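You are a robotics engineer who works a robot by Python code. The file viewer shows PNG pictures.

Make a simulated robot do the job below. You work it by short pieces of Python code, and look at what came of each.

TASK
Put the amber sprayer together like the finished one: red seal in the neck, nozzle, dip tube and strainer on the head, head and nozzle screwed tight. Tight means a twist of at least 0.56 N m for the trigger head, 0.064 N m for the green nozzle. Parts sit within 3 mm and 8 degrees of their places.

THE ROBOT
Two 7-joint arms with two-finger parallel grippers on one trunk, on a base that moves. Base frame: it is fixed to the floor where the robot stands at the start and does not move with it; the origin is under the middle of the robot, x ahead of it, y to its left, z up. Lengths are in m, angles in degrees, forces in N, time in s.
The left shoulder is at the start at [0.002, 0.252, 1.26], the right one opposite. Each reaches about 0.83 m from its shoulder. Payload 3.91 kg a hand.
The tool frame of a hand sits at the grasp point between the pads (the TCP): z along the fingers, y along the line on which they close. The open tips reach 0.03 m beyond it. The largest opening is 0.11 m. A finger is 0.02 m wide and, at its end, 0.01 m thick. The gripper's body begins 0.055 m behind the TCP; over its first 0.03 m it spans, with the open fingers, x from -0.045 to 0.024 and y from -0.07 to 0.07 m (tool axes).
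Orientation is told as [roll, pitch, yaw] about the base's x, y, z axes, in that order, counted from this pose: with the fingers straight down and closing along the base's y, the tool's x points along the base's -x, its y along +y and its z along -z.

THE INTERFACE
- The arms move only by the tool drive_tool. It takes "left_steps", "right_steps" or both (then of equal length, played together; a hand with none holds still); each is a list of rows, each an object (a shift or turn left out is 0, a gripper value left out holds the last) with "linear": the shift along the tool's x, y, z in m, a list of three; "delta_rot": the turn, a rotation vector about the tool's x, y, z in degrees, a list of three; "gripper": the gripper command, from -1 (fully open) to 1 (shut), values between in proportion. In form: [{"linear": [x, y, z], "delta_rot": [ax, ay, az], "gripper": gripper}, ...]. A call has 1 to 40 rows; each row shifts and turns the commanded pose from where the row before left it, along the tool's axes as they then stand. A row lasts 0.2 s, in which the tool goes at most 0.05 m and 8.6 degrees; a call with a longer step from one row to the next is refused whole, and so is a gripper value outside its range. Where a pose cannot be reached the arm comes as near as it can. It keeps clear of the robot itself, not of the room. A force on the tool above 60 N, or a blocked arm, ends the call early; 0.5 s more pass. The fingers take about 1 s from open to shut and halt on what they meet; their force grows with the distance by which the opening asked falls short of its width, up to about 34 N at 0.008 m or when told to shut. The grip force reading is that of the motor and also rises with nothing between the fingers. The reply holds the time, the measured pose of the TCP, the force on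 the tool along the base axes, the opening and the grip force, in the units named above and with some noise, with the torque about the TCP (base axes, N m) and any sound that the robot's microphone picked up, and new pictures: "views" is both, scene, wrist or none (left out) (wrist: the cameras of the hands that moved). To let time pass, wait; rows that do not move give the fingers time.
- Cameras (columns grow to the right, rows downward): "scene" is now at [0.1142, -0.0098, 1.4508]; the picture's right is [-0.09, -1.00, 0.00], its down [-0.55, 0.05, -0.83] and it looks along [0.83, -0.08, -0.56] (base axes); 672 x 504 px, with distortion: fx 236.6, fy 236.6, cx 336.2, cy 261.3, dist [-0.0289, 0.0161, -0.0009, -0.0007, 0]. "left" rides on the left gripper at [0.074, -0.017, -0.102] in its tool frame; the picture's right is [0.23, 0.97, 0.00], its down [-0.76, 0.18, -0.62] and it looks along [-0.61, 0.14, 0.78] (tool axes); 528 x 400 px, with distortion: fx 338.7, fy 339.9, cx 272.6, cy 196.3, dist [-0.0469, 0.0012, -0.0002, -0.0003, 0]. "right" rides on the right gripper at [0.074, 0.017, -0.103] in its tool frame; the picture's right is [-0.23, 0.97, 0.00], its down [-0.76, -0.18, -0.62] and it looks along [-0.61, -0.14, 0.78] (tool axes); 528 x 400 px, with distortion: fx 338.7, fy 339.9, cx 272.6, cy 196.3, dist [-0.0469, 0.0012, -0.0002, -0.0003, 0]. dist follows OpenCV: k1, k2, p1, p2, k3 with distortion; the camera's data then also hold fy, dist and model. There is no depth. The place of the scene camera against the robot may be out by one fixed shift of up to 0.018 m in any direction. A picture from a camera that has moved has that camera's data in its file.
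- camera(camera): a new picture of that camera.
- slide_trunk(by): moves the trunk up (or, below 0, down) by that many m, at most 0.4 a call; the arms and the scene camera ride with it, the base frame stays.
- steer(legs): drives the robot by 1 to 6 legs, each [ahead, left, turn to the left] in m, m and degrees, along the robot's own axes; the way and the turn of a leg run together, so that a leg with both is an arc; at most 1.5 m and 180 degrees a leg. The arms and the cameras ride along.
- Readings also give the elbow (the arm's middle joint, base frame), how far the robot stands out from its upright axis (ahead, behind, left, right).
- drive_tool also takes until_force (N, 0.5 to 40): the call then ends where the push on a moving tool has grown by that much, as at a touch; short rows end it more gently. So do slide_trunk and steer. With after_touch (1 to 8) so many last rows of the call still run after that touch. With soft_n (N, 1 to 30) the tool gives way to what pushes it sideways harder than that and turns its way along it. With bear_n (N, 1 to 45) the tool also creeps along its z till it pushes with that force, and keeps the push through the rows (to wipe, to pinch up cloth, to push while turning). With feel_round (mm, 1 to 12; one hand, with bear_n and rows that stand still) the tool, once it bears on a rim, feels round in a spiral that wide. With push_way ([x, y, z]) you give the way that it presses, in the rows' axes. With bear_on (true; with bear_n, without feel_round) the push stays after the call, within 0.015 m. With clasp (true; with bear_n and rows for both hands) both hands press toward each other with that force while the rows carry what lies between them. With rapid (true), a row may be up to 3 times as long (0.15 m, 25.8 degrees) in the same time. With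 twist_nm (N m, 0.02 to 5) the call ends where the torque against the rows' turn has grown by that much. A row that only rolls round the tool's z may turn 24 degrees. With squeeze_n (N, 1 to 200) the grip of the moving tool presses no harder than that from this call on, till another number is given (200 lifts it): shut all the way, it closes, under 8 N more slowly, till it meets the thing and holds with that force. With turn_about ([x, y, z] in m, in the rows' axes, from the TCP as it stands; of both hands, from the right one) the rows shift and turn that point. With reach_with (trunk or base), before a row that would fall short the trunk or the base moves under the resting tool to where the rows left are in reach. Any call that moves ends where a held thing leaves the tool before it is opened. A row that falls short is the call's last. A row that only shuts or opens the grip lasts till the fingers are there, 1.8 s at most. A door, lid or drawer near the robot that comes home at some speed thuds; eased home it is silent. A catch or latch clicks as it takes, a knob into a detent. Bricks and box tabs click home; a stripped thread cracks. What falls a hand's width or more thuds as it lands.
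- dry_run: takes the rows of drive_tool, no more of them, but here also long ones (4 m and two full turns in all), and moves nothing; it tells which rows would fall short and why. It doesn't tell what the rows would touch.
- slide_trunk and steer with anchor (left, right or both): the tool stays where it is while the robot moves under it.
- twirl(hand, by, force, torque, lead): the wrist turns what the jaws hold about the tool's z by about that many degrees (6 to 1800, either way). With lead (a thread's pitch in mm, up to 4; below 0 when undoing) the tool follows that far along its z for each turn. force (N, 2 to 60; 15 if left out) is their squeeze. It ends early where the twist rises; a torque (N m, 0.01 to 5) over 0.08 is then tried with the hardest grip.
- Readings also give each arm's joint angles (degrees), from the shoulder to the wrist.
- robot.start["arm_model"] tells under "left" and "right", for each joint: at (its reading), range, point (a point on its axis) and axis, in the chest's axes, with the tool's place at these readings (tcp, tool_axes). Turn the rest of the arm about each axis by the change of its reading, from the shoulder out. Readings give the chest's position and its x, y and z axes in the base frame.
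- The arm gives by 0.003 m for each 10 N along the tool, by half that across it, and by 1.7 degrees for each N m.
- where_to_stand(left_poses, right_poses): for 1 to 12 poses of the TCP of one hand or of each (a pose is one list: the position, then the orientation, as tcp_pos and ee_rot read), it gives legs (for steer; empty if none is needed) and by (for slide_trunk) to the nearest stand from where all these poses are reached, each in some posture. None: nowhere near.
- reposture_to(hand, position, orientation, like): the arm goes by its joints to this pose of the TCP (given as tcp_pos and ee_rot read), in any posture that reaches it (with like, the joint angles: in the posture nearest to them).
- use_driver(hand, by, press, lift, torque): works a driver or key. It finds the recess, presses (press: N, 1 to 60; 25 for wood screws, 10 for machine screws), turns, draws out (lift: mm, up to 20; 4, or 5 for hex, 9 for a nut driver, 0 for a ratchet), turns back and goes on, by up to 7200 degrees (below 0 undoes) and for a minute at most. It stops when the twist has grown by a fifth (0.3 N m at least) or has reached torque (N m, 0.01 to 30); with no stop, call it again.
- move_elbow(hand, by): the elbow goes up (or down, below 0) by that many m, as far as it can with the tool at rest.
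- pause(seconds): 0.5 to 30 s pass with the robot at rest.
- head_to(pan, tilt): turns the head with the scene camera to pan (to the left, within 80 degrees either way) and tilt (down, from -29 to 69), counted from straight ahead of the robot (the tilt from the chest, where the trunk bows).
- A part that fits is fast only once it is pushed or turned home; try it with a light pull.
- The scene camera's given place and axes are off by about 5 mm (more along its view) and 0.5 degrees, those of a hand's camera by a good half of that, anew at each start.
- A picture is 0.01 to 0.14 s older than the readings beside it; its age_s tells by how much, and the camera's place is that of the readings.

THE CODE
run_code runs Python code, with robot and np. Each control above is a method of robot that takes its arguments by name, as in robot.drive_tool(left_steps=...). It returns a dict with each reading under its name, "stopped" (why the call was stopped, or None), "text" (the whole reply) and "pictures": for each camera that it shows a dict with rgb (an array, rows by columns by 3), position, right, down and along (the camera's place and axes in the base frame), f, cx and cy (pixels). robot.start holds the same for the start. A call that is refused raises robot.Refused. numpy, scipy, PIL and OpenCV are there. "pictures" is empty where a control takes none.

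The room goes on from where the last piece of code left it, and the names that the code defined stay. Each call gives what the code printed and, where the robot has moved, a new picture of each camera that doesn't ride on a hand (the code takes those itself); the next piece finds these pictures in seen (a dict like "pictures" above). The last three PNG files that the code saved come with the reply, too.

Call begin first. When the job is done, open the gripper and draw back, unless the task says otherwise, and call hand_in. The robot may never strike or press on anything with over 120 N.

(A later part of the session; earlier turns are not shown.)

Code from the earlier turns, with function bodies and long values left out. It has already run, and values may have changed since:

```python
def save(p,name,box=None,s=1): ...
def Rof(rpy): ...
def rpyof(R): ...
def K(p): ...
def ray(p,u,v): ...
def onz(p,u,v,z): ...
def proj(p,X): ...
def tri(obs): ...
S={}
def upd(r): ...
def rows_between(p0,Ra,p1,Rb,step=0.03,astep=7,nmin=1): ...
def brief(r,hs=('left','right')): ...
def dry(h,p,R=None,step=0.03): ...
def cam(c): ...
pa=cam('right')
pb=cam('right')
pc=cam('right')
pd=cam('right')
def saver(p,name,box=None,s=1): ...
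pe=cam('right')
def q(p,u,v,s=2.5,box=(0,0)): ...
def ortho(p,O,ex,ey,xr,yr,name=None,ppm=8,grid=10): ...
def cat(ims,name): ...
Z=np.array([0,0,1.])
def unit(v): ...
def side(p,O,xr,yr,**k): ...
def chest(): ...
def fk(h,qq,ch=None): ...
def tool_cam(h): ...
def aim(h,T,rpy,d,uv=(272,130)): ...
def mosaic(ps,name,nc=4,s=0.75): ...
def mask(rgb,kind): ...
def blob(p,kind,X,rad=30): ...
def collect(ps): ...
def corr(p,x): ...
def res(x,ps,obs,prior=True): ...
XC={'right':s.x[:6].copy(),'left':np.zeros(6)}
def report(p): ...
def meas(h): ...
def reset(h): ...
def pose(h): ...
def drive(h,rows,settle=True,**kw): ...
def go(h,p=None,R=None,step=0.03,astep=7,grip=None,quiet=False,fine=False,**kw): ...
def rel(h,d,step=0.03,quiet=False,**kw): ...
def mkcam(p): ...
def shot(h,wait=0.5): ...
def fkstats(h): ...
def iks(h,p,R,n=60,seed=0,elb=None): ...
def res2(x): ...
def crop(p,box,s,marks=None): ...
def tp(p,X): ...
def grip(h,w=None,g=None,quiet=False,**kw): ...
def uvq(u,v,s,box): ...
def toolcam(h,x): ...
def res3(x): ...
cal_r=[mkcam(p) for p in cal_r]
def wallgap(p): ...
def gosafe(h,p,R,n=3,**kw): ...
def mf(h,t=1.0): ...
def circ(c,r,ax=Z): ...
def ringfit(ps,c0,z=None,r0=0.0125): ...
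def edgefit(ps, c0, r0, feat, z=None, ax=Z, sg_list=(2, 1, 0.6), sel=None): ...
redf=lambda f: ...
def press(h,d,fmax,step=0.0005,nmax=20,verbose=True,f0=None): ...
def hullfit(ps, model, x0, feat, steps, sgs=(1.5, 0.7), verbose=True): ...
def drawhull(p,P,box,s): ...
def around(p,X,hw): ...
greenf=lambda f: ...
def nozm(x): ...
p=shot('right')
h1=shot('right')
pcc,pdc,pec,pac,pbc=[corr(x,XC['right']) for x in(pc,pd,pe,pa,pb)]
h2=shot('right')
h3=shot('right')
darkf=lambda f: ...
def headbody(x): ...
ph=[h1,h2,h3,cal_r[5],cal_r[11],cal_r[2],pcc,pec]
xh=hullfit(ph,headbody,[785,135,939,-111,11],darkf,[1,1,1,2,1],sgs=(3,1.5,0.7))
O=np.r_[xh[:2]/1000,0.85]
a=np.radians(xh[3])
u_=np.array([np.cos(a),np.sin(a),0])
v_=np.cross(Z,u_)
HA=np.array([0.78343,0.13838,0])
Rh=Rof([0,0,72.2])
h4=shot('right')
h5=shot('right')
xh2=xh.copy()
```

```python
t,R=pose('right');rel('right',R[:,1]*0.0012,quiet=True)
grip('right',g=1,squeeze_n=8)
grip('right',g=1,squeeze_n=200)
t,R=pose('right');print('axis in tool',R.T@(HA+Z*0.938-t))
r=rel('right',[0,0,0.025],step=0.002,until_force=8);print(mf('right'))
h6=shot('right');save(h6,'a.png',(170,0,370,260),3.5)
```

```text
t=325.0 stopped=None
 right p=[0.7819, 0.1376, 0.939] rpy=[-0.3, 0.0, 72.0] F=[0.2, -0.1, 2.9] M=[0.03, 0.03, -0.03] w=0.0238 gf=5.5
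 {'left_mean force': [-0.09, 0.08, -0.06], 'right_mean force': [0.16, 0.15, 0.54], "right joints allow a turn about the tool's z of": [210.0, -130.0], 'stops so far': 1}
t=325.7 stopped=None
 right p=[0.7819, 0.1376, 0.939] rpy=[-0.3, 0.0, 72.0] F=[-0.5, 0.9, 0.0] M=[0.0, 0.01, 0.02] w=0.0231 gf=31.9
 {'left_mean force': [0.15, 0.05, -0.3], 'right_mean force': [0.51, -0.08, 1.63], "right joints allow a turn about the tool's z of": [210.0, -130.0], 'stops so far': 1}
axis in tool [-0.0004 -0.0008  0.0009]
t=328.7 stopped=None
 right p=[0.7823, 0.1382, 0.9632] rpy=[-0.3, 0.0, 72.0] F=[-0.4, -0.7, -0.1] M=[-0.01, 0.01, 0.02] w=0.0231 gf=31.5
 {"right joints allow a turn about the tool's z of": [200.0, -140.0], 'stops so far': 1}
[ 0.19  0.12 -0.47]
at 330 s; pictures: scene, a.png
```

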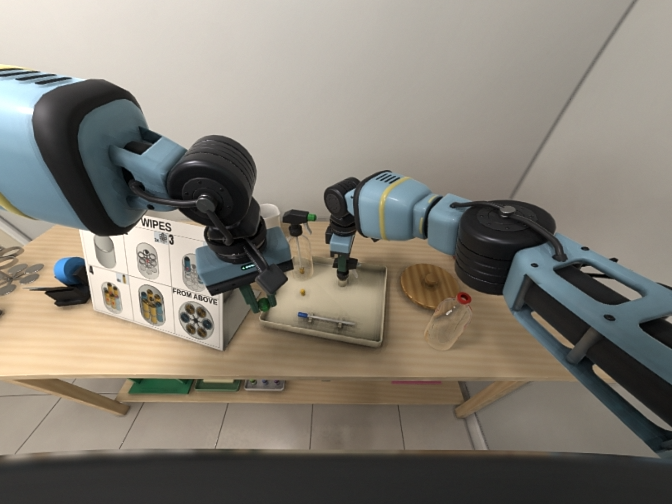

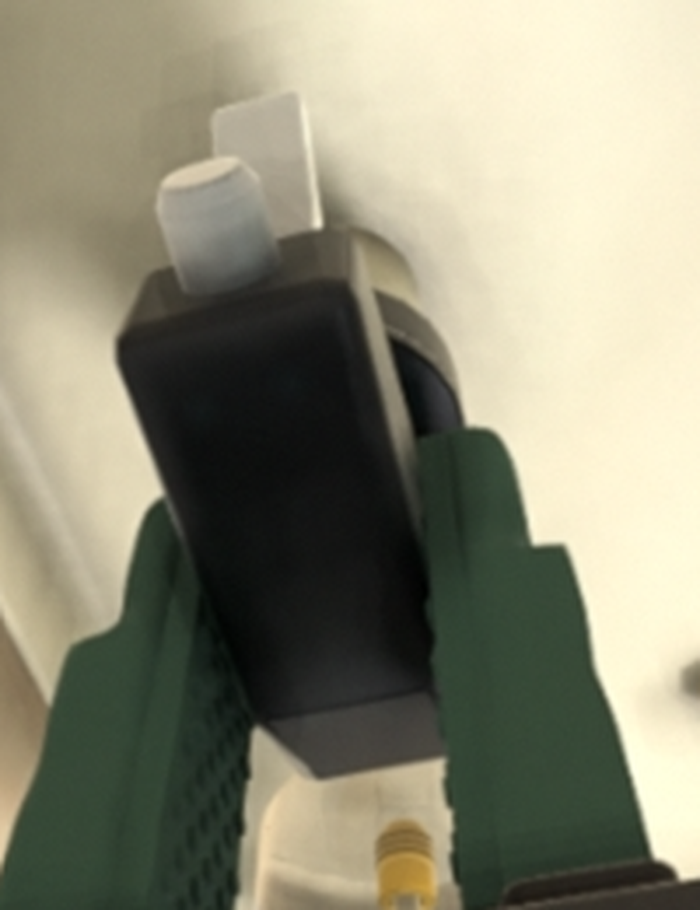

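```python
rel('right',[0,0,0.012],step=0.004,quiet=True)
go('right',[0.73,0.06,1.0],Rh,step=0.015,quiet=True)
go('right',[0.68,0.04,1.12],[0,0,20],quiet=True)
RA=Rof([0,0,-60])
go('right',[0.68,0.05,1.12],RA,fine=True);print(S['right_elbow'],S['right_joint angles'])
def Rzx(z,x):
    z=unit(z);x=np.array(x,float);x=unit(x-z*(x@z));return np.stack([x,np.cross(z,x),z],1)
tA,RA=pose('right');ST=tA+RA@np.array([0.049,0,0.0115]);ax=RA[:,0]
for xx in(-Z,np.cross(Z,ax),-np.cross(Z,ax),Z):
    RB=Rzx(-ax,xx);print(xx);dry('left',ST+ax*0.09,RB)
```

```text
t=339.9 stopped=None
 right p=[0.6794, 0.0497, 1.1199] rpy=[0.4, 0.1, -59.9] F=[0.3, 0.4, 0.2] M=[-0.01, -0.01, 0.0] w=0.0231 gf=31.9
 {"right joints allow a turn about the tool's z of": [70.0, -290.0], 'stops so far': 1}
[0.4916, -0.1891, 1.3538] [115.3, 23.6, -108.1, 91.1, 107.2, -79.4, 116.9]
[-0. -0. -1.]
every row is in reach
[-0.8652 -0.5015  0.    ]
every row is in reach
[ 0.8652  0.5015 -0.    ]
left hand would fall short: row 15, 16, 17, 18, 19, 20, 21 (row 15: joint 3, 4, 5 at its end (1 is at the shoulder); short by 0.005 m and 7.0 degrees; another posture of the arm reaches the last pose; with reach_with the robot looks for a place from which the rows are in reach)
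[0. 0. 1.]
every row is in reach
at 340 s; pictures: scene
```

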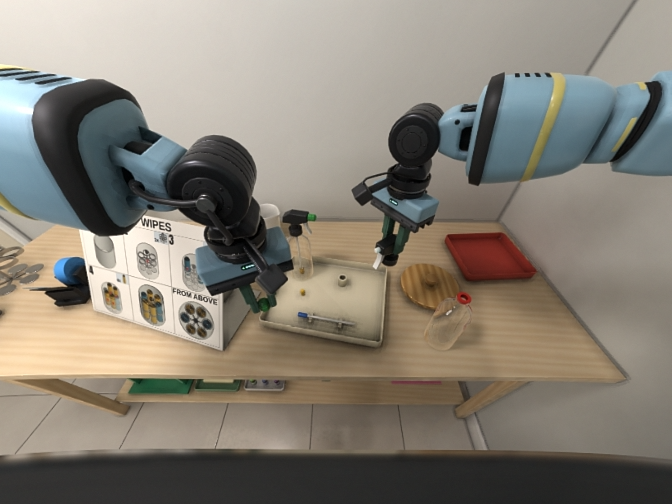

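```python
RB=Rzx(-ax,np.cross(Z,ax))
r=go('left',ST+ax*0.11,RB,step=0.02,astep=5,fine=True);print(S['left_elbow'],S['left_joint angles'])
a1=shot('left');a2=shot('right')
cat([crop(a1,(0,0,528,400),1.6,proj(a1,ST)),crop(a2,(0,0,528,400),1.6,proj(a2,ST))],'a.png')
```

```text
t=345.5 stopped=None
 left p=[0.6011, 0.1876, 1.1074] rpy=[-89.9, -0.1, 30.0] F=[0.1, -0.3, 0.5] M=[-0.03, 0.01, 0.01] w=0.0169 gf=12.7
 {"left joints allow a turn about the tool's z of": [110.0, -150.0], 'stops so far': 1}
[0.3878, 0.6205, 1.0086] [26.7, 37.2, -46.0, 133.0, -160.9, 25.1, -66.9]
at 346 s; pictures: scene, a.png
```

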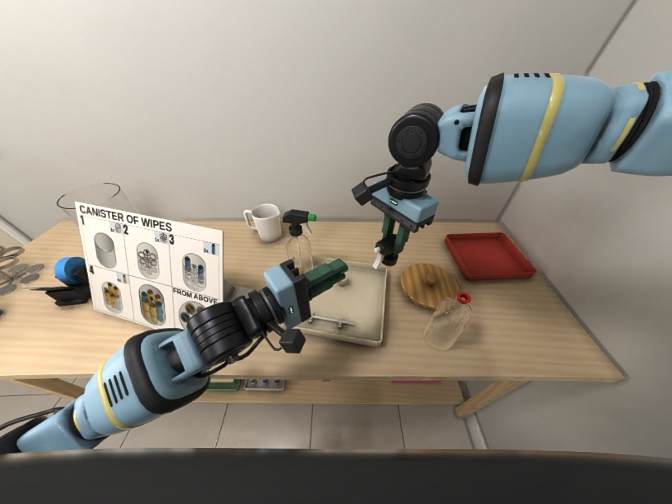

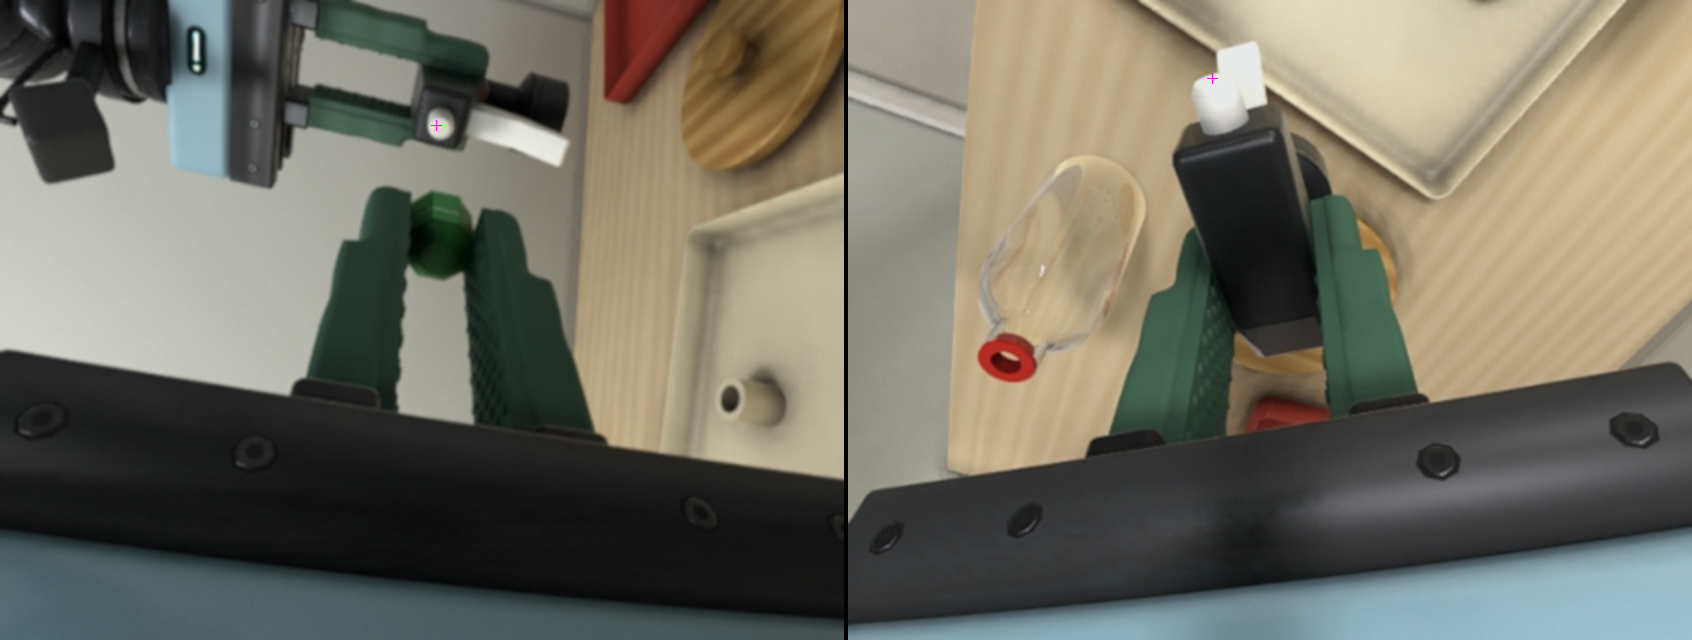

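```python
r=go('left',ST+ax*0.044,RB,step=0.01,fine=True);print(S['left_elbow'],S['left_joint angles'])
def two(O,axis,pl_,pr_,xr=(-20,30),yr=(-20,20),ppm=16,name='a.png'):
    ims=[]
    for p_ in(pl_,pr_):
        d=O-p_['position'];d=unit(d-axis*(d@axis));e=np.cross(d,axis);print(p_['h'],'up axis of view',e.round(2))
        ims.append(ortho(p_,O,axis,e,xr,yr,ppm=ppm,grid=5))
    cat(ims,name)
a1=shot('left');a2=shot('right')
two(ST,ax,a1,a2)
cat([crop(a1,(190,60,350,200),5,proj(a1,ST)),crop(a2,(150,0,310,140),5,proj(a2,ST))],'b.png')
```

```text
t=350.0 stopped=None
 left p=[0.6331, 0.1312, 1.1083] rpy=[-89.7, 0.3, 30.0] F=[-0.2, -0.1, 0.0] M=[0.01, 0.02, 0.01] w=0.0169 gf=13.1
 {"left joints allow a turn about the tool's z of": [100.0, -80.0], 'stops so far': 1}
[0.4, 0.5365, 0.9724] [27.7, 20.8, -42.1, 123.0, -151.0, 31.3, -84.8]
left up axis of view [0.2  0.12 0.97]
right up axis of view [ 0.85  0.49 -0.17]
at 351 s; pictures: scene, a.png, b.png
```

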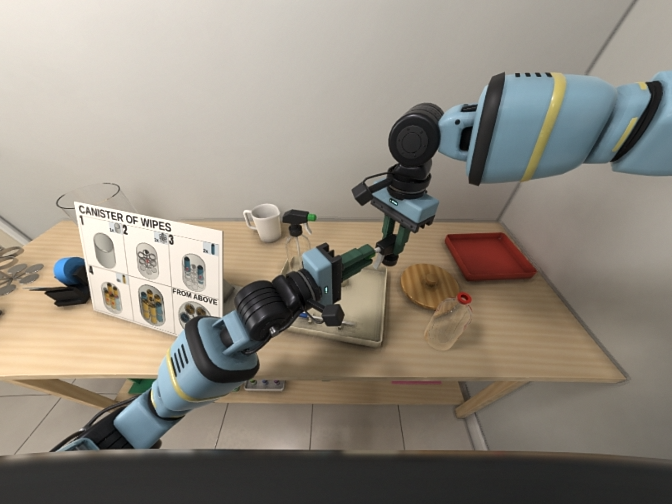

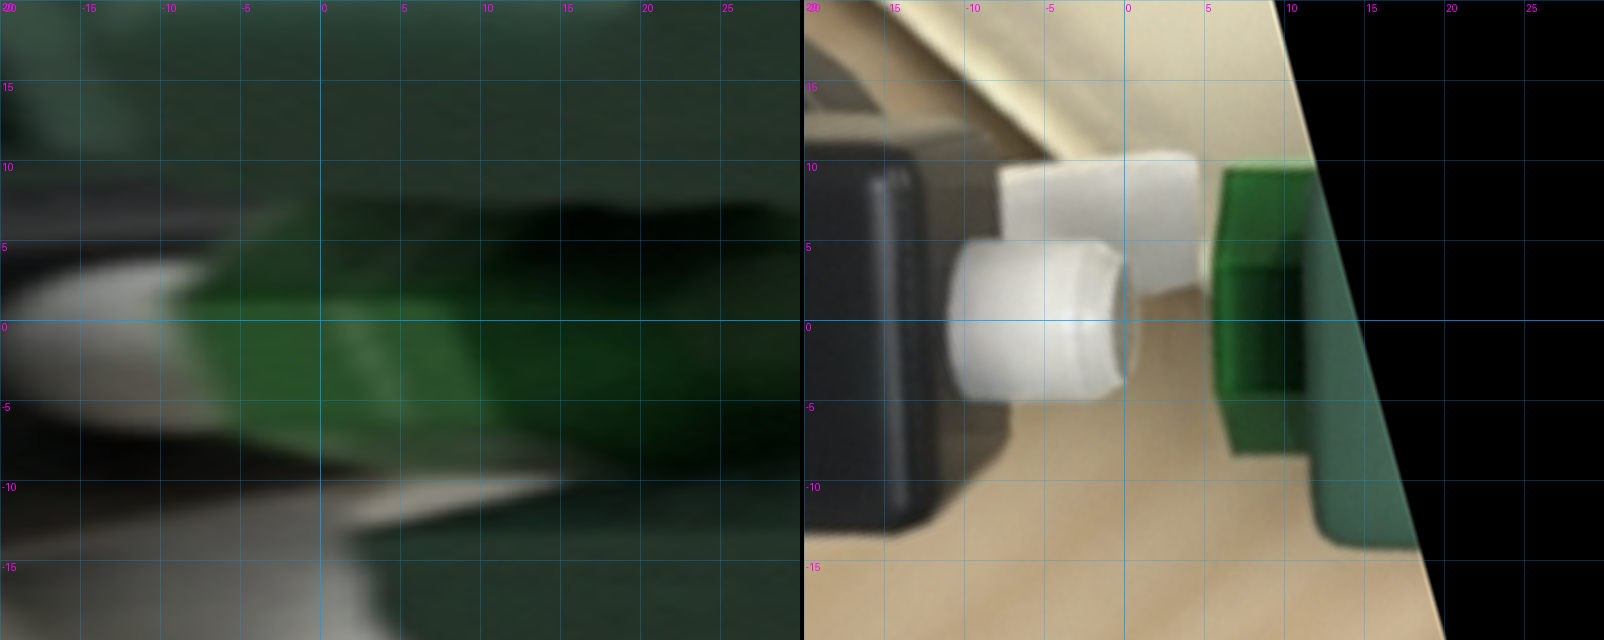

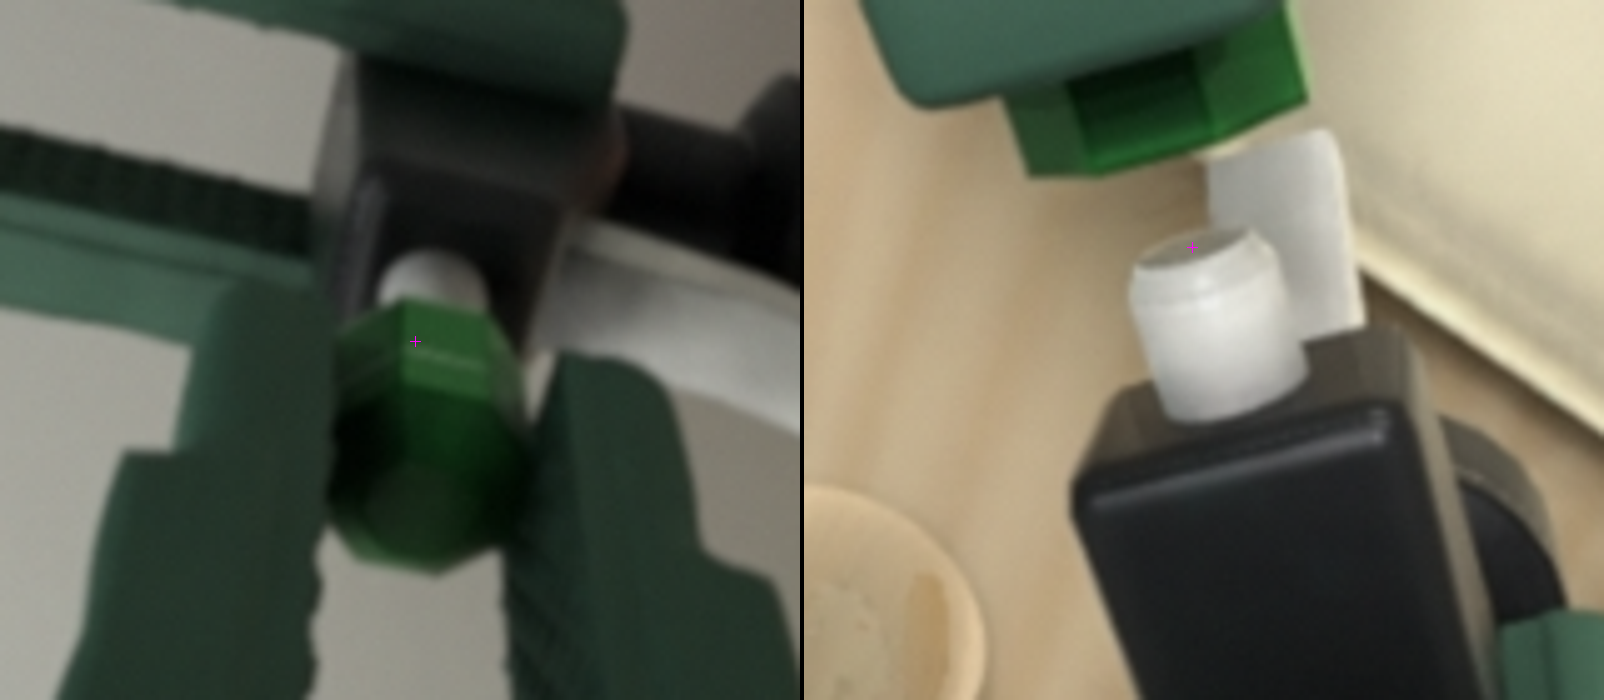

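```python
def solve2(axis,e1,d1,e2,d2): return np.linalg.solve(np.array([axis,e1,e2],float),[0,d1/1000,d2/1000])
d=solve2(ax,[0.2,0.12,0.97],-0.9,[0.85,0.49,-0.17],-0.6);print(d)
rel('left',d-ax*0.004,quiet=True)
a1=shot('left');a2=shot('right');two(ST,ax,a1,a2)
print(robot.dry_run(left_steps=[{'delta_rot':[0,0,-10]}]*25)['text'])
print(robot.dry_run(left_steps=[{'delta_rot':[0,0,10]}]*25)['text'])
```

```text
[-0.0006 -0.0004 -0.0007]
left up axis of view [0.2  0.11 0.97]
right up axis of view [ 0.85  0.49 -0.17]
every row is in reach
left hand would fall short: row 12, 13, 14, 15, 16, 17, 18, 19, 20, 21, 22, 23, 24, 25 (row 12: joint 5, 7 at its end (1 is at the shoulder); short by 0.003 m and 10.0 degrees; another posture of the arm reaches the last pose; with reach_with the robot looks for a place from which the rows are in reach)
at 353 s; pictures: scene, a.png
```

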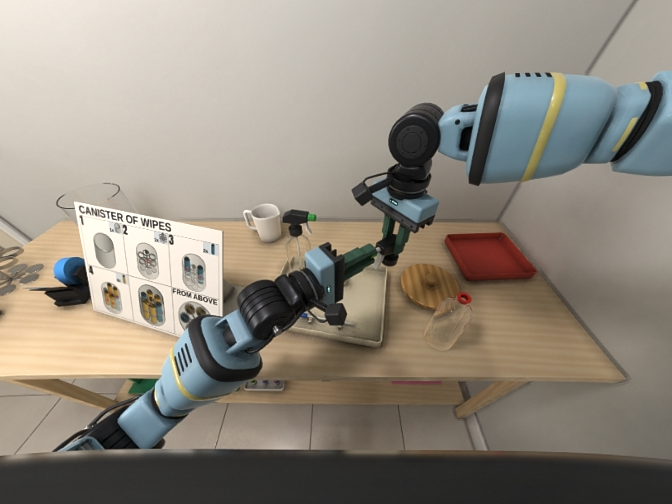

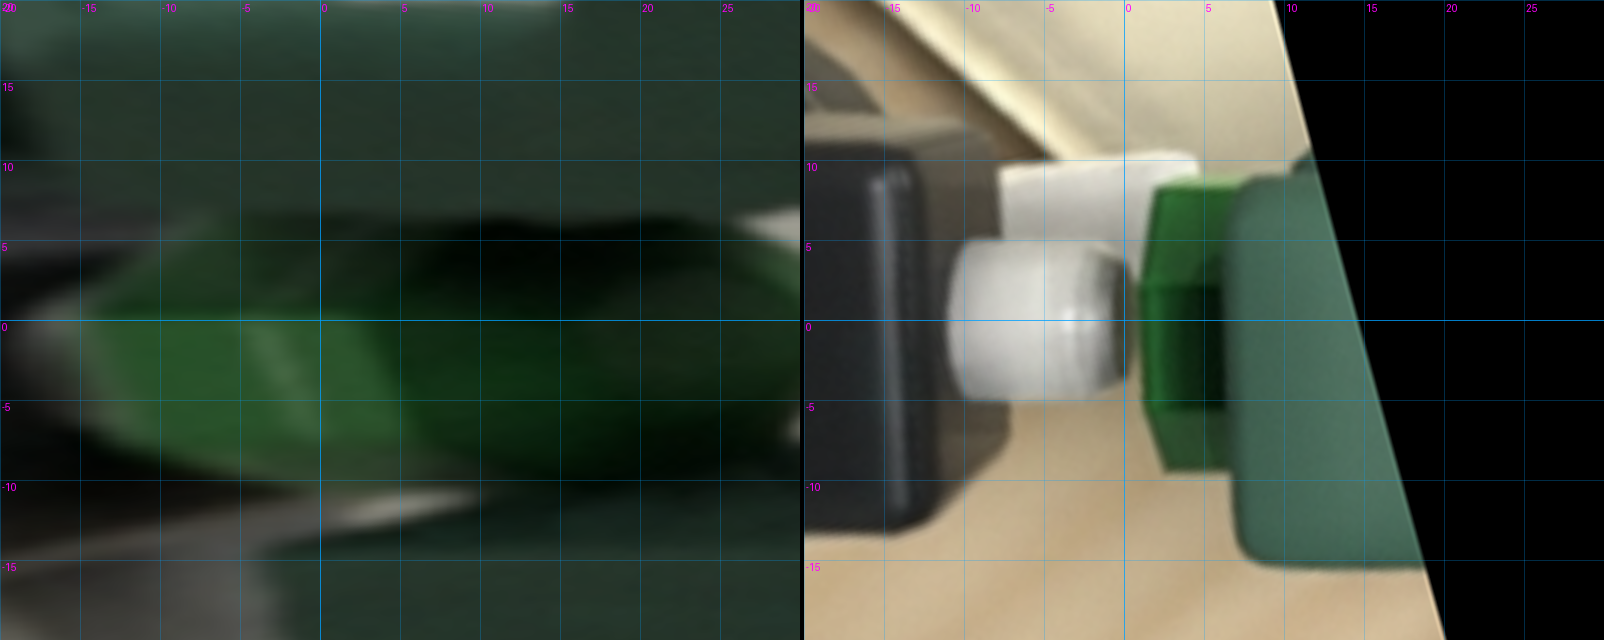

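```python
rel('left',ax*0.004+np.array([0.85,0.49,-0.17])*0.0003,quiet=True)
r=drive('left',[{'delta_rot':[0,0,-10]}]*9);brief(r,('left',));print(S['left_joint angles'])
a1=shot('left');a2=shot('right');two(ST,ax,a1,a2)
r=drive('left',[{'delta_rot':[0,0,-10]}]*9);brief(r,('left',));print(S['left_joint angles'])
a1=shot('left');a2=shot('right');two(ST,ax,a1,a2,name='b.png')
```

```text
t=355.4 stopped=None
 left p=[0.633, 0.1307, 1.1077] rpy=[24.3, 89.5, 144.6] F=[0.2, -0.5, 0.2] M=[0.0, -0.02, 0.03] w=0.0169 gf=12.6
 {"left joints allow a turn about the tool's z of": [190.0, 0.0], 'stops so far': 1}
[12.7, -3.1, -21.9, 123.4, -136.8, 50.1, -31.8]
left up axis of view [ 0.84  0.49 -0.24]
right up axis of view [ 0.85  0.49 -0.17]
t=358.6 stopped=None
 left p=[0.6329, 0.1304, 1.1072] rpy=[89.9, -0.7, -150.2] F=[0.2, 0.0, 0.1] M=[0.01, 0.0, 0.01] w=0.0169 gf=12.9
 {"left joints allow a turn about the tool's z of": [280.0, 0.0], 'stops so far': 1}
[12.1, -4.0, -21.2, 122.9, -135.7, 50.5, 56.7]
left up axis of view [-0.21 -0.12 -0.97]
right up axis of view [ 0.85  0.49 -0.17]
at 360 s; pictures: scene, a.png, b.png
```

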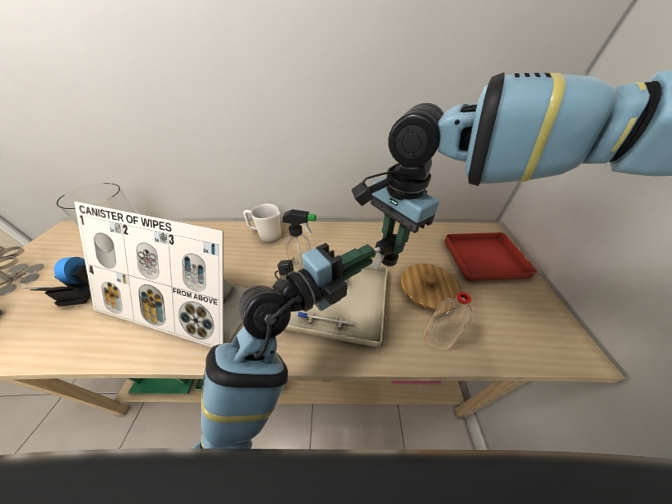

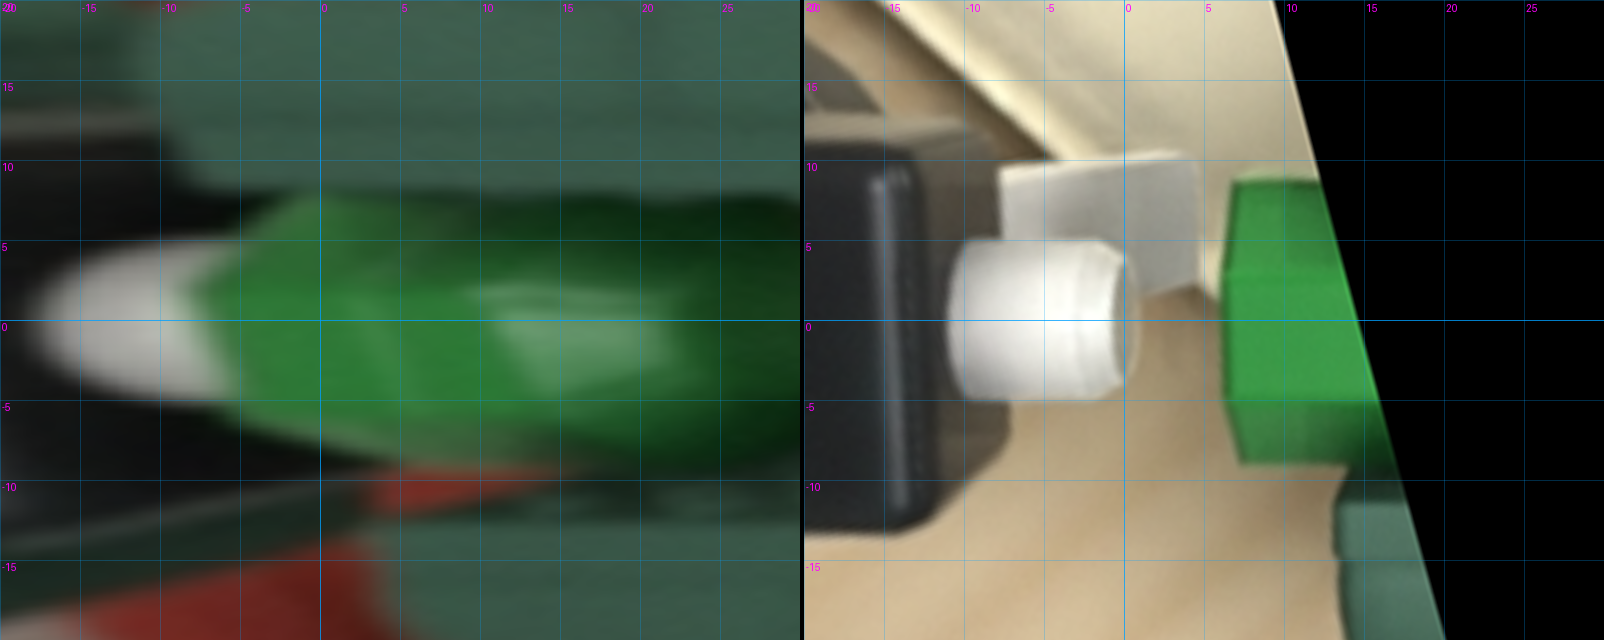

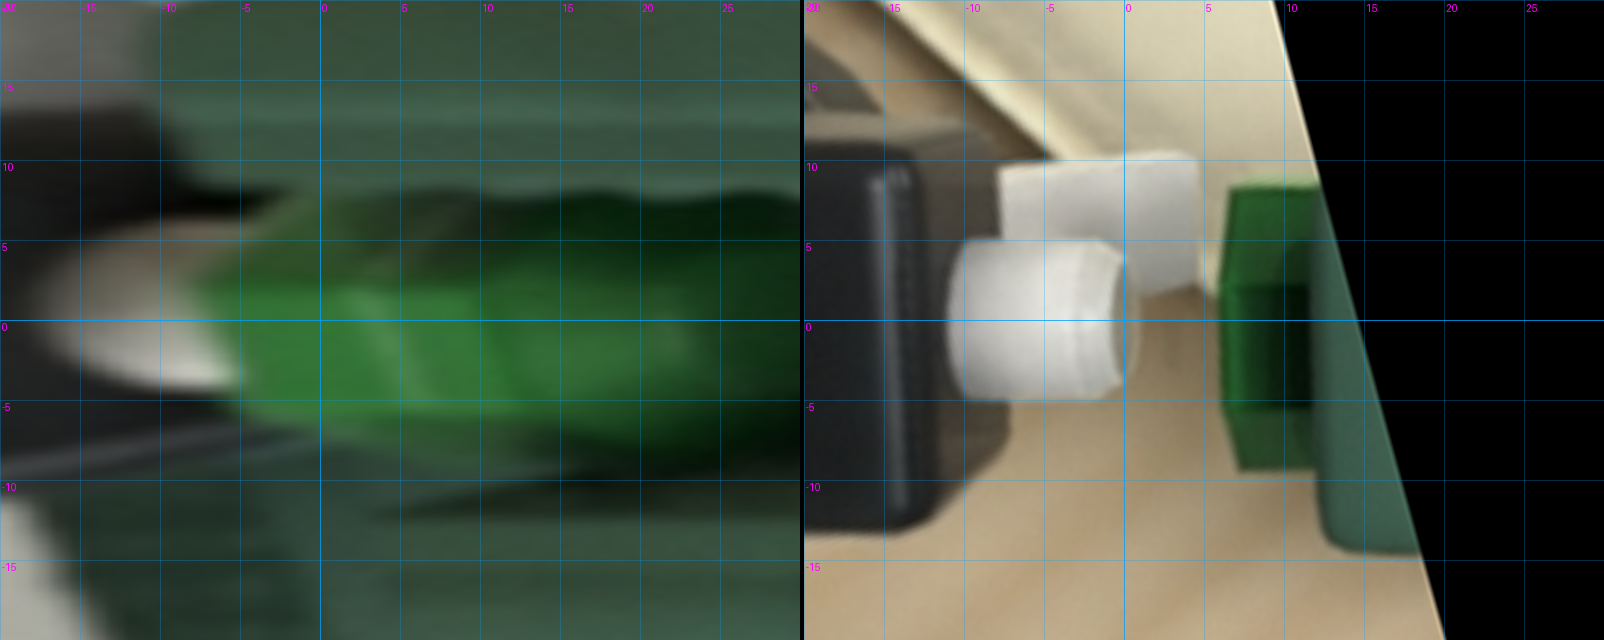

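```python
print(S['left_elbow'])
rel('left',-ax*0.006+np.array([0.85,0.49,-0.17])*0.0003-Z*0.0007,step=0.003,quiet=True)
f0=mf('left',2);print(f0)
press('left',-ax,2.5,step=0.001,nmax=14,f0=f0)
a1=shot('left');a2=shot('right');two(ST,ax,a1,a2)
```

```text
[0.3105, 0.4117, 0.933]
[ 0.08  0.07 -0.05]
0 push 0.16 F [-0.2  0.1  0.2] p [ 636.2  125.  1107.7] [89.7, -0.3, -150.1] 
1 push -0.15 F [-0.2 -0.3 -0.2] p [ 636.9  124.1 1107.7] [89.7, -0.3, -150.1] 
2 push -0.08 F [ 0.  -0.1  0.2] p [ 637.6  123.2 1107.6] [89.7, -0.3, -150.1] 
3 push 0.4 F [-0.4  0.2 -0.3] p [ 638.   122.3 1107.6] [89.7, -0.3, -150.1] 
4 push -2.83 F [ 1.  -2.7 -0.1] p [ 638.6  121.3 1107.7] [89.7, -0.3, -150.1] 
5 push -1.33 F [ 0.1 -1.5 -0. ] p [ 639.1  120.4 1107.6] [89.7, -0.3, -150.1] 
6 push 1.74 F [-1.2  1.3  0.1] p [ 639.5  119.6 1107.5] [89.7, -0.3, -150.1] 
7 push 3.13 F [-2.1  2.4 -0.4] p [ 639.8  119.  1107.5] [89.9, -0.3, -150.1] 
left up axis of view [-0.21 -0.12 -0.97]
right up axis of view [ 0.85  0.49 -0.16]
at 371 s; pictures: scene, a.png
```

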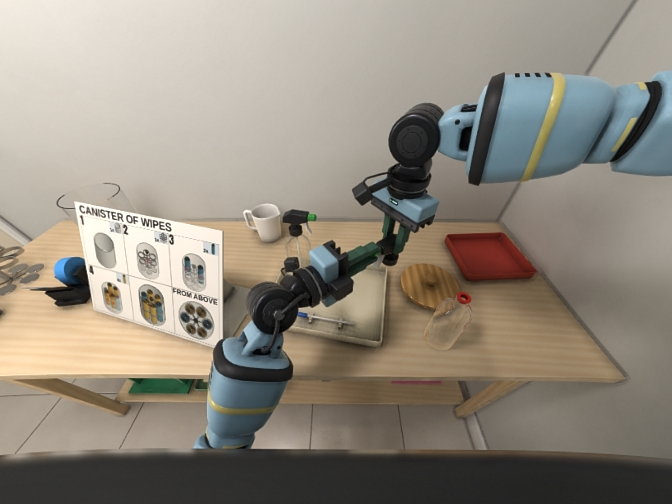

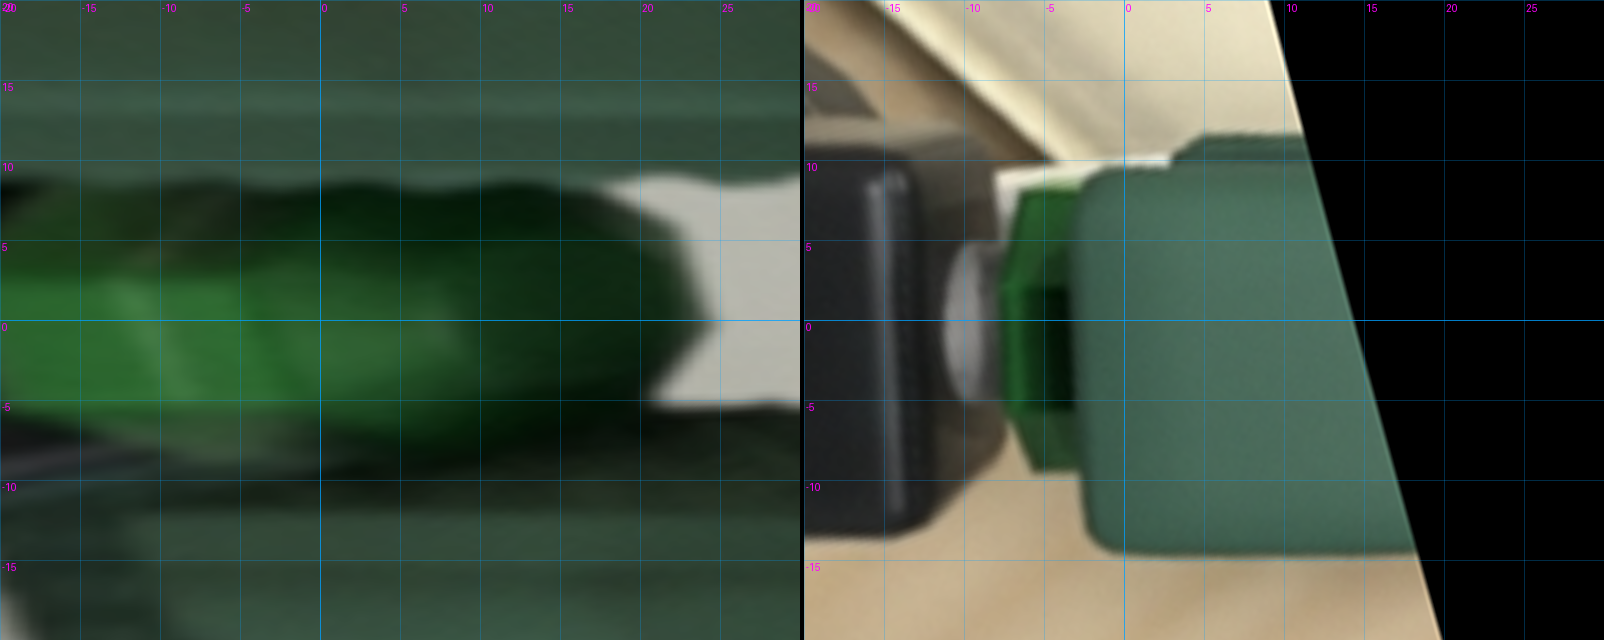

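```python
def wrench(h,n=8):
    F=[];M=[];Fo=[];Mo=[];o='left' if h=='right' else 'right'
    for i in range(n):
        r=upd(robot.pause(seconds=0.5));F.append(r[h+'_mean force']);M.append(r[h+'_moment']);Mo.append(r[o+'_moment']);Fo.append(r[o+'_mean force'])
    return np.mean(F,0),np.mean(M,0),np.mean(Fo,0),np.mean(Mo,0)
def extras(r):
    skip=('joints allow','stops so far','mean force')
    return {k:v for k,v in r.items() if k not in robot.start and not any(s_ in k for s_ in skip)}
def show(h,n=6,tag=''):
    F,M,Fo,Mo=wrench(h,n);t,R=pose(h)
    print(tag,'F tool',(R.T@F).round(1),'twist',round(-(R.T@M)[2],3),'M',(R.T@M).round(2),'w',S[h+'_grip_width'],'z',round(1000*(t-ST)@ax,1))
    return -(R.T@F)[2],-(R.T@M)[2]
TURN=0
show('left')
for k in range(4):
    r=drive('left',[{'delta_rot':[0,0,4],'linear':[0,0,0.002/90]}]*10,twist_nm=0.045);TURN+=40
    print(r['stopped'],extras(r));show('left',tag=str(TURN))
    if r['stopped']:break
a2=shot('right');ortho(a2,ST,ax,[0.85,0.49,-0.17],(-20,15),(-20,20),ppm=16,grid=5).save('a.png')
```

```text
F tool [-0.8 -0.1 -3.2] twist -0.004 M [-0.03 -0.02  0.  ] w 0.0169 z 30.8
None {}
40 F tool [-0.5  0.3 -4. ] twist 0.011 M [ 0.   -0.01 -0.01] w 0.0169 z 30.5
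None {}
80 F tool [ 0.2  0.9 -1.7] twist 0.006 M [ 0.01  0.04 -0.01] w 0.0169 z 30.7
None {}
120 F tool [ 1.6  0.9 -0.6] twist 0.003 M [ 0.03  0.03 -0.  ] w 0.0169 z 30.6
None {}
160 F tool [ 0.9 -0.4 -0.4] twist -0.028 M [ 0.01 -0.02  0.03] w 0.0169 z 30.8
at 396 s; pictures: scene, a.png
```

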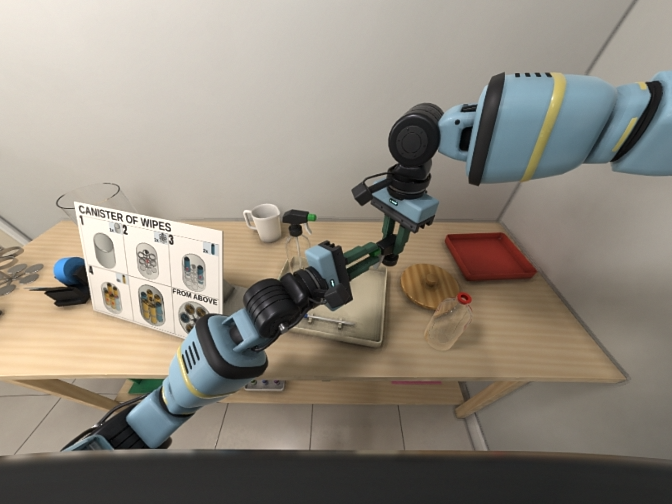

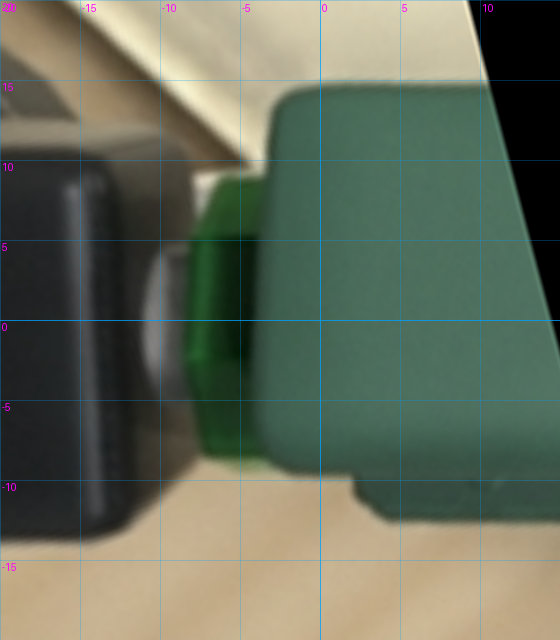

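```python
def gapim(): 
    a2=shot('right',0);return ortho(a2,ST,ax,[0.85,0.49,-0.17],(-16,4),(-14,14),ppm=18,grid=2)
ims=[gapim()]
for k in range(3):
    r=drive('left',[{'delta_rot':[0,0,3.6],'linear':[0,0,0.00004]}]*10,twist_nm=0.045);TURN+=36
    print(r['stopped'],extras(r),S['left_joint angles']);show('left',tag=str(TURN));ims.append(gapim())
    if r['stopped']:break
cat(ims,'a.png')
```

```text
None {} [29.3, 19.4, -43.6, 120.7, -152.7, 30.5, -99.5]
196 F tool [ 2.6 -0.4 -1.6] twist 0.011 M [ 0.01  0.05 -0.01] w 0.0169 z 30.5
None {} [30.0, 20.1, -44.5, 120.7, -153.8, 30.2, -133.7]
232 F tool [ 0.8 -0.4 -0.4] twist -0.009 M [-0.02  0.    0.01] w 0.0169 z 30.4
None {} [36.3, 25.4, -52.3, 120.5, -165.0, 26.8, -152.4]
268 F tool [ 0.3 -0.4  0.1] twist -0.003 M [-0.    0.05  0.  ] w 0.0169 z 30.2
at 412 s; pictures: scene, a.png
```

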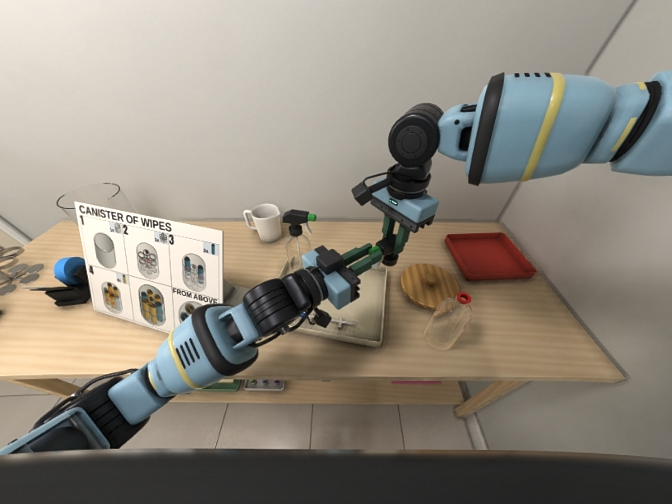

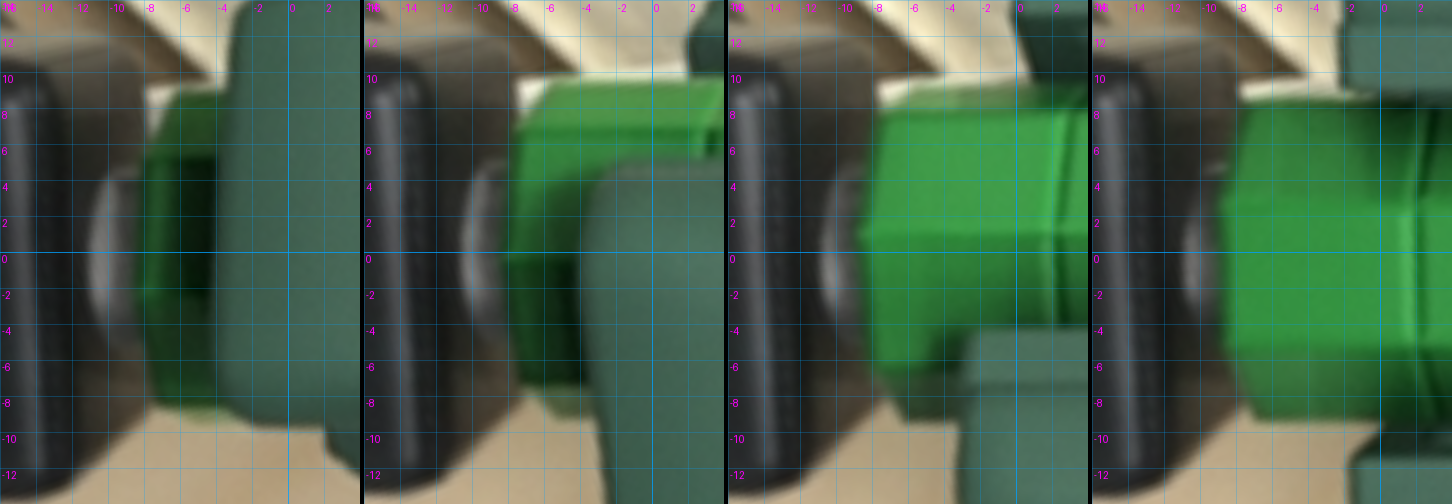

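```python
def roll(h,deg,per=10,**kw):
    n=int(np.ceil(abs(deg)/per));r=None
    rows=[{'delta_rot':[0,0,deg/n]}]*n
    for i in range(0,n,40): r=drive(h,rows[i:i+40],**kw)
    return r
grip('left',0.027,quiet=True);ims=[gapim()]
roll('left',-270,15);print(S['left_joint angles'])
show('left',10,'open');ims.append(gapim())
grip('left',g=1,squeeze_n=15);show('left',4,'gripped')
for k in range(6):
    r=drive('left',[{'delta_rot':[0,0,3],'linear':[0,0,0.002/120]}]*15,twist_nm=0.045);TURN+=45
    print(r['stopped'],extras(r));pu,tw=show('left',tag=str(TURN))
    if r['stopped'] or tw>0.035:break
ims.append(gapim());cat(ims,'a.png')
```

```text
[14.0, -4.2, -22.7, 120.7, -137.1, 49.1, 59.8]
open F tool [ 0.  0. -0.] twist -0.004 M [0.01 0.02 0.  ] w 0.0273 z 30.6
t=423.3 stopped=None
 left p=[0.6407, 0.1195, 1.1066] rpy=[89.8, -2.2, -150.0] F=[-0.3, 0.2, 0.9] M=[-0.03, 0.0, -0.01] w=0.0172 gf=13.6
 {'left_mean force': [-0.09, -0.19, 0.45], 'right_mean force': [-0.17, 0.21, -0.48], "left joints allow a turn about the tool's z of": [290.0, 0.0], 'stops so far': 1}
gripped F tool [0.2 0.3 0.1] twist -0.011 M [-0.02  0.    0.01] w 0.0172 z 30.6
None {}
313 F tool [0.4 0.2 0.3] twist -0.004 M [0.01 0.01 0.  ] w 0.0172 z 30.5
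None {}
358 F tool [2.  0.4 0.1] twist 0.001 M [-0.01  0.12 -0.  ] w 0.0172 z 30.1
None {}
403 F tool [ 2.7 -0.3  1.8] twist -0.017 M [0.01 0.05 0.02] w 0.0172 z 29.9
None {}
448 F tool [ 1.4 -0.7  1. ] twist -0.013 M [0.08 0.01 0.01] w 0.0172 z 29.7
None {}
493 F tool [ 0.4 -1.7  1.3] twist 0.003 M [ 0.03 -0.03 -0.  ] w 0.0172 z 29.6
None {}
538 F tool [-1.4 -1.1  1.2] twist -0.006 M [-0.   -0.06  0.01] w 0.0172 z 29.3
at 465 s; pictures: scene, a.png
```

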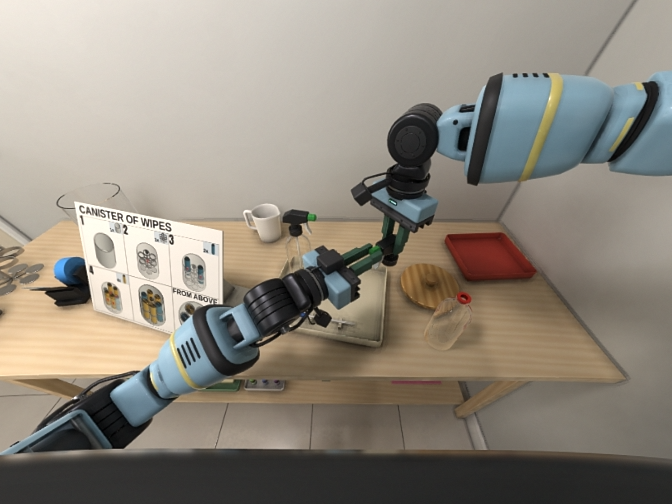

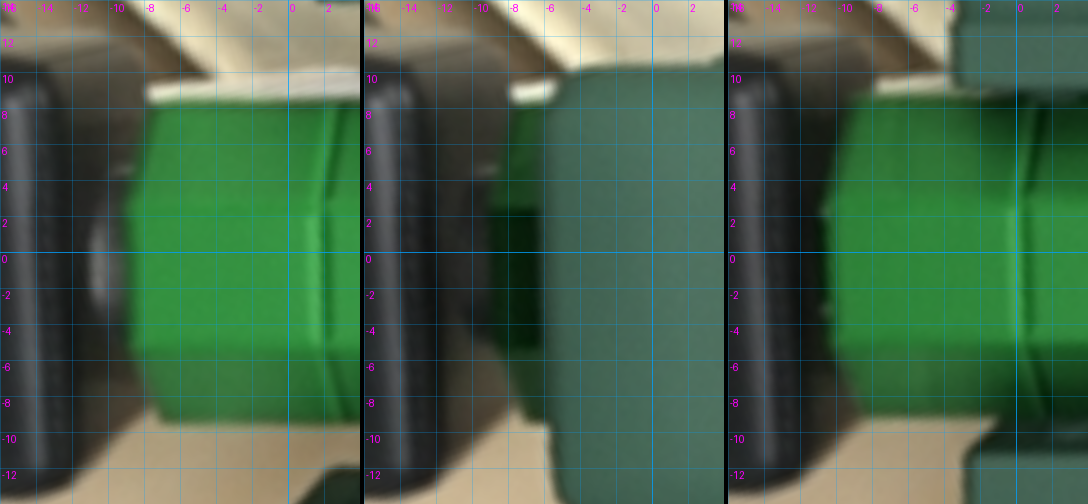

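```python
grip('left',0.027,quiet=True)
roll('left',-270,15);print(S['left_joint angles'])
grip('left',g=1,squeeze_n=15,quiet=True);show('left',4,'gripped')
ims=[]
for k in range(9):
    r=drive('left',[{'delta_rot':[0,0,1.5],'linear':[0,0,0.002/240]}]*20,twist_nm=0.045);TURN+=30
    print(r['stopped'],extras(r));pu,tw=show('left',tag=str(TURN))
    if r['stopped'] or tw>0.03:break
ims.append(gapim());cat(ims,'a.png')
```

```text
[14.3, -3.4, -23.3, 120.6, -137.3, 48.1, 60.8]
gripped F tool [-0.1  0.   0.1] twist -0.006 M [-0.01  0.01  0.01] w 0.0172 z 30.2
None {}
568 F tool [-0.1  0.2 -0. ] twist 0.015 M [ 0.04 -0.01 -0.02] w 0.0172 z 30.0
None {}
598 F tool [ 0.3  0.2 -0.1] twist 0.017 M [-0.02  0.03 -0.02] w 0.0172 z 29.7
None {}
628 F tool [0.5 0.2 0.1] twist 0.02 M [ 0.01  0.05 -0.02] w 0.0172 z 29.7
None {}
658 F tool [ 0.8 -0.2 -0. ] twist -0.0 M [0.01 0.04 0.  ] w 0.0172 z 29.7
None {}
688 F tool [0.4 0.3 0.3] twist 0.002 M [ 0.04  0.02 -0.  ] w 0.0172 z 29.5
stopped in row 8 (left hand): the torque grew by the amount asked; the commanded pose is now the measured one {'stopped in row 8 (left hand)': 'the torque grew by the amount asked; the commanded pose is now the measured one'}
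718 F tool [ 0.1 -0.2  0.1] twist -0.031 M [0.01 0.02 0.03] w 0.0172 z 29.5
at 516 s; pictures: scene, a.png
```

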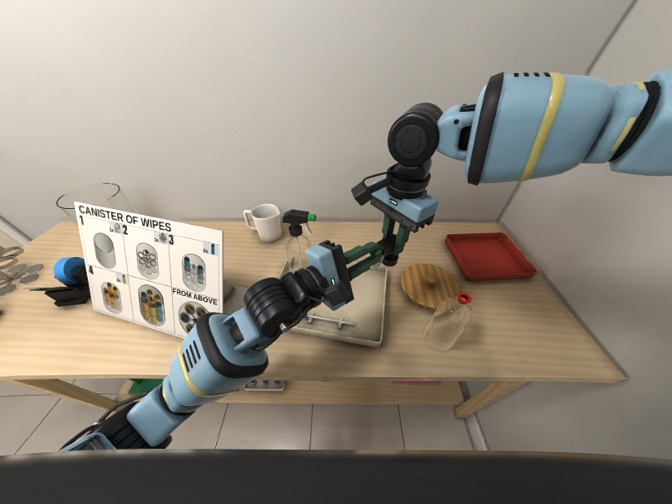

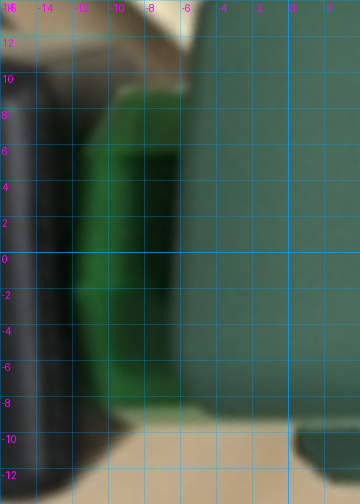

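```python
def tw2(n=10):
    F,M,Fo,Mo=wrench('left',n);tA,_=pose('right')
    a=M@ax;b=-(Mo+np.cross(tA-ST,Fo))@ax
    return a,b,F
for k in range(12):
    r=drive('left',[{'delta_rot':[0,0,0.5],'linear':[0,0,0.002/720]}]*2)
    a,b,F=tw2();print(k,round(a,3),round(b,3),F.round(1),S['left_ee_rot'],S['left_grip_width'],extras(r))
    if (a+b)/2>0.05:break
```

```text
0 0.029 0.035 [ 0.9  0.  -4.7] [-89.5, 21.4, 30.5] 0.0172 {}
1 0.053 0.036 [ 0.3 -0.  -4.4] [-89.7, 20.3, 30.4] 0.0172 {}
2 0.028 0.02 [ 0.4 -0.  -4.4] [-89.7, 19.1, 30.5] 0.0172 {}
3 0.057 0.045 [ 1.1 -0.2 -4.2] [-89.7, 18.4, 30.4] 0.0172 {}
at 539 s; pictures: scene
```

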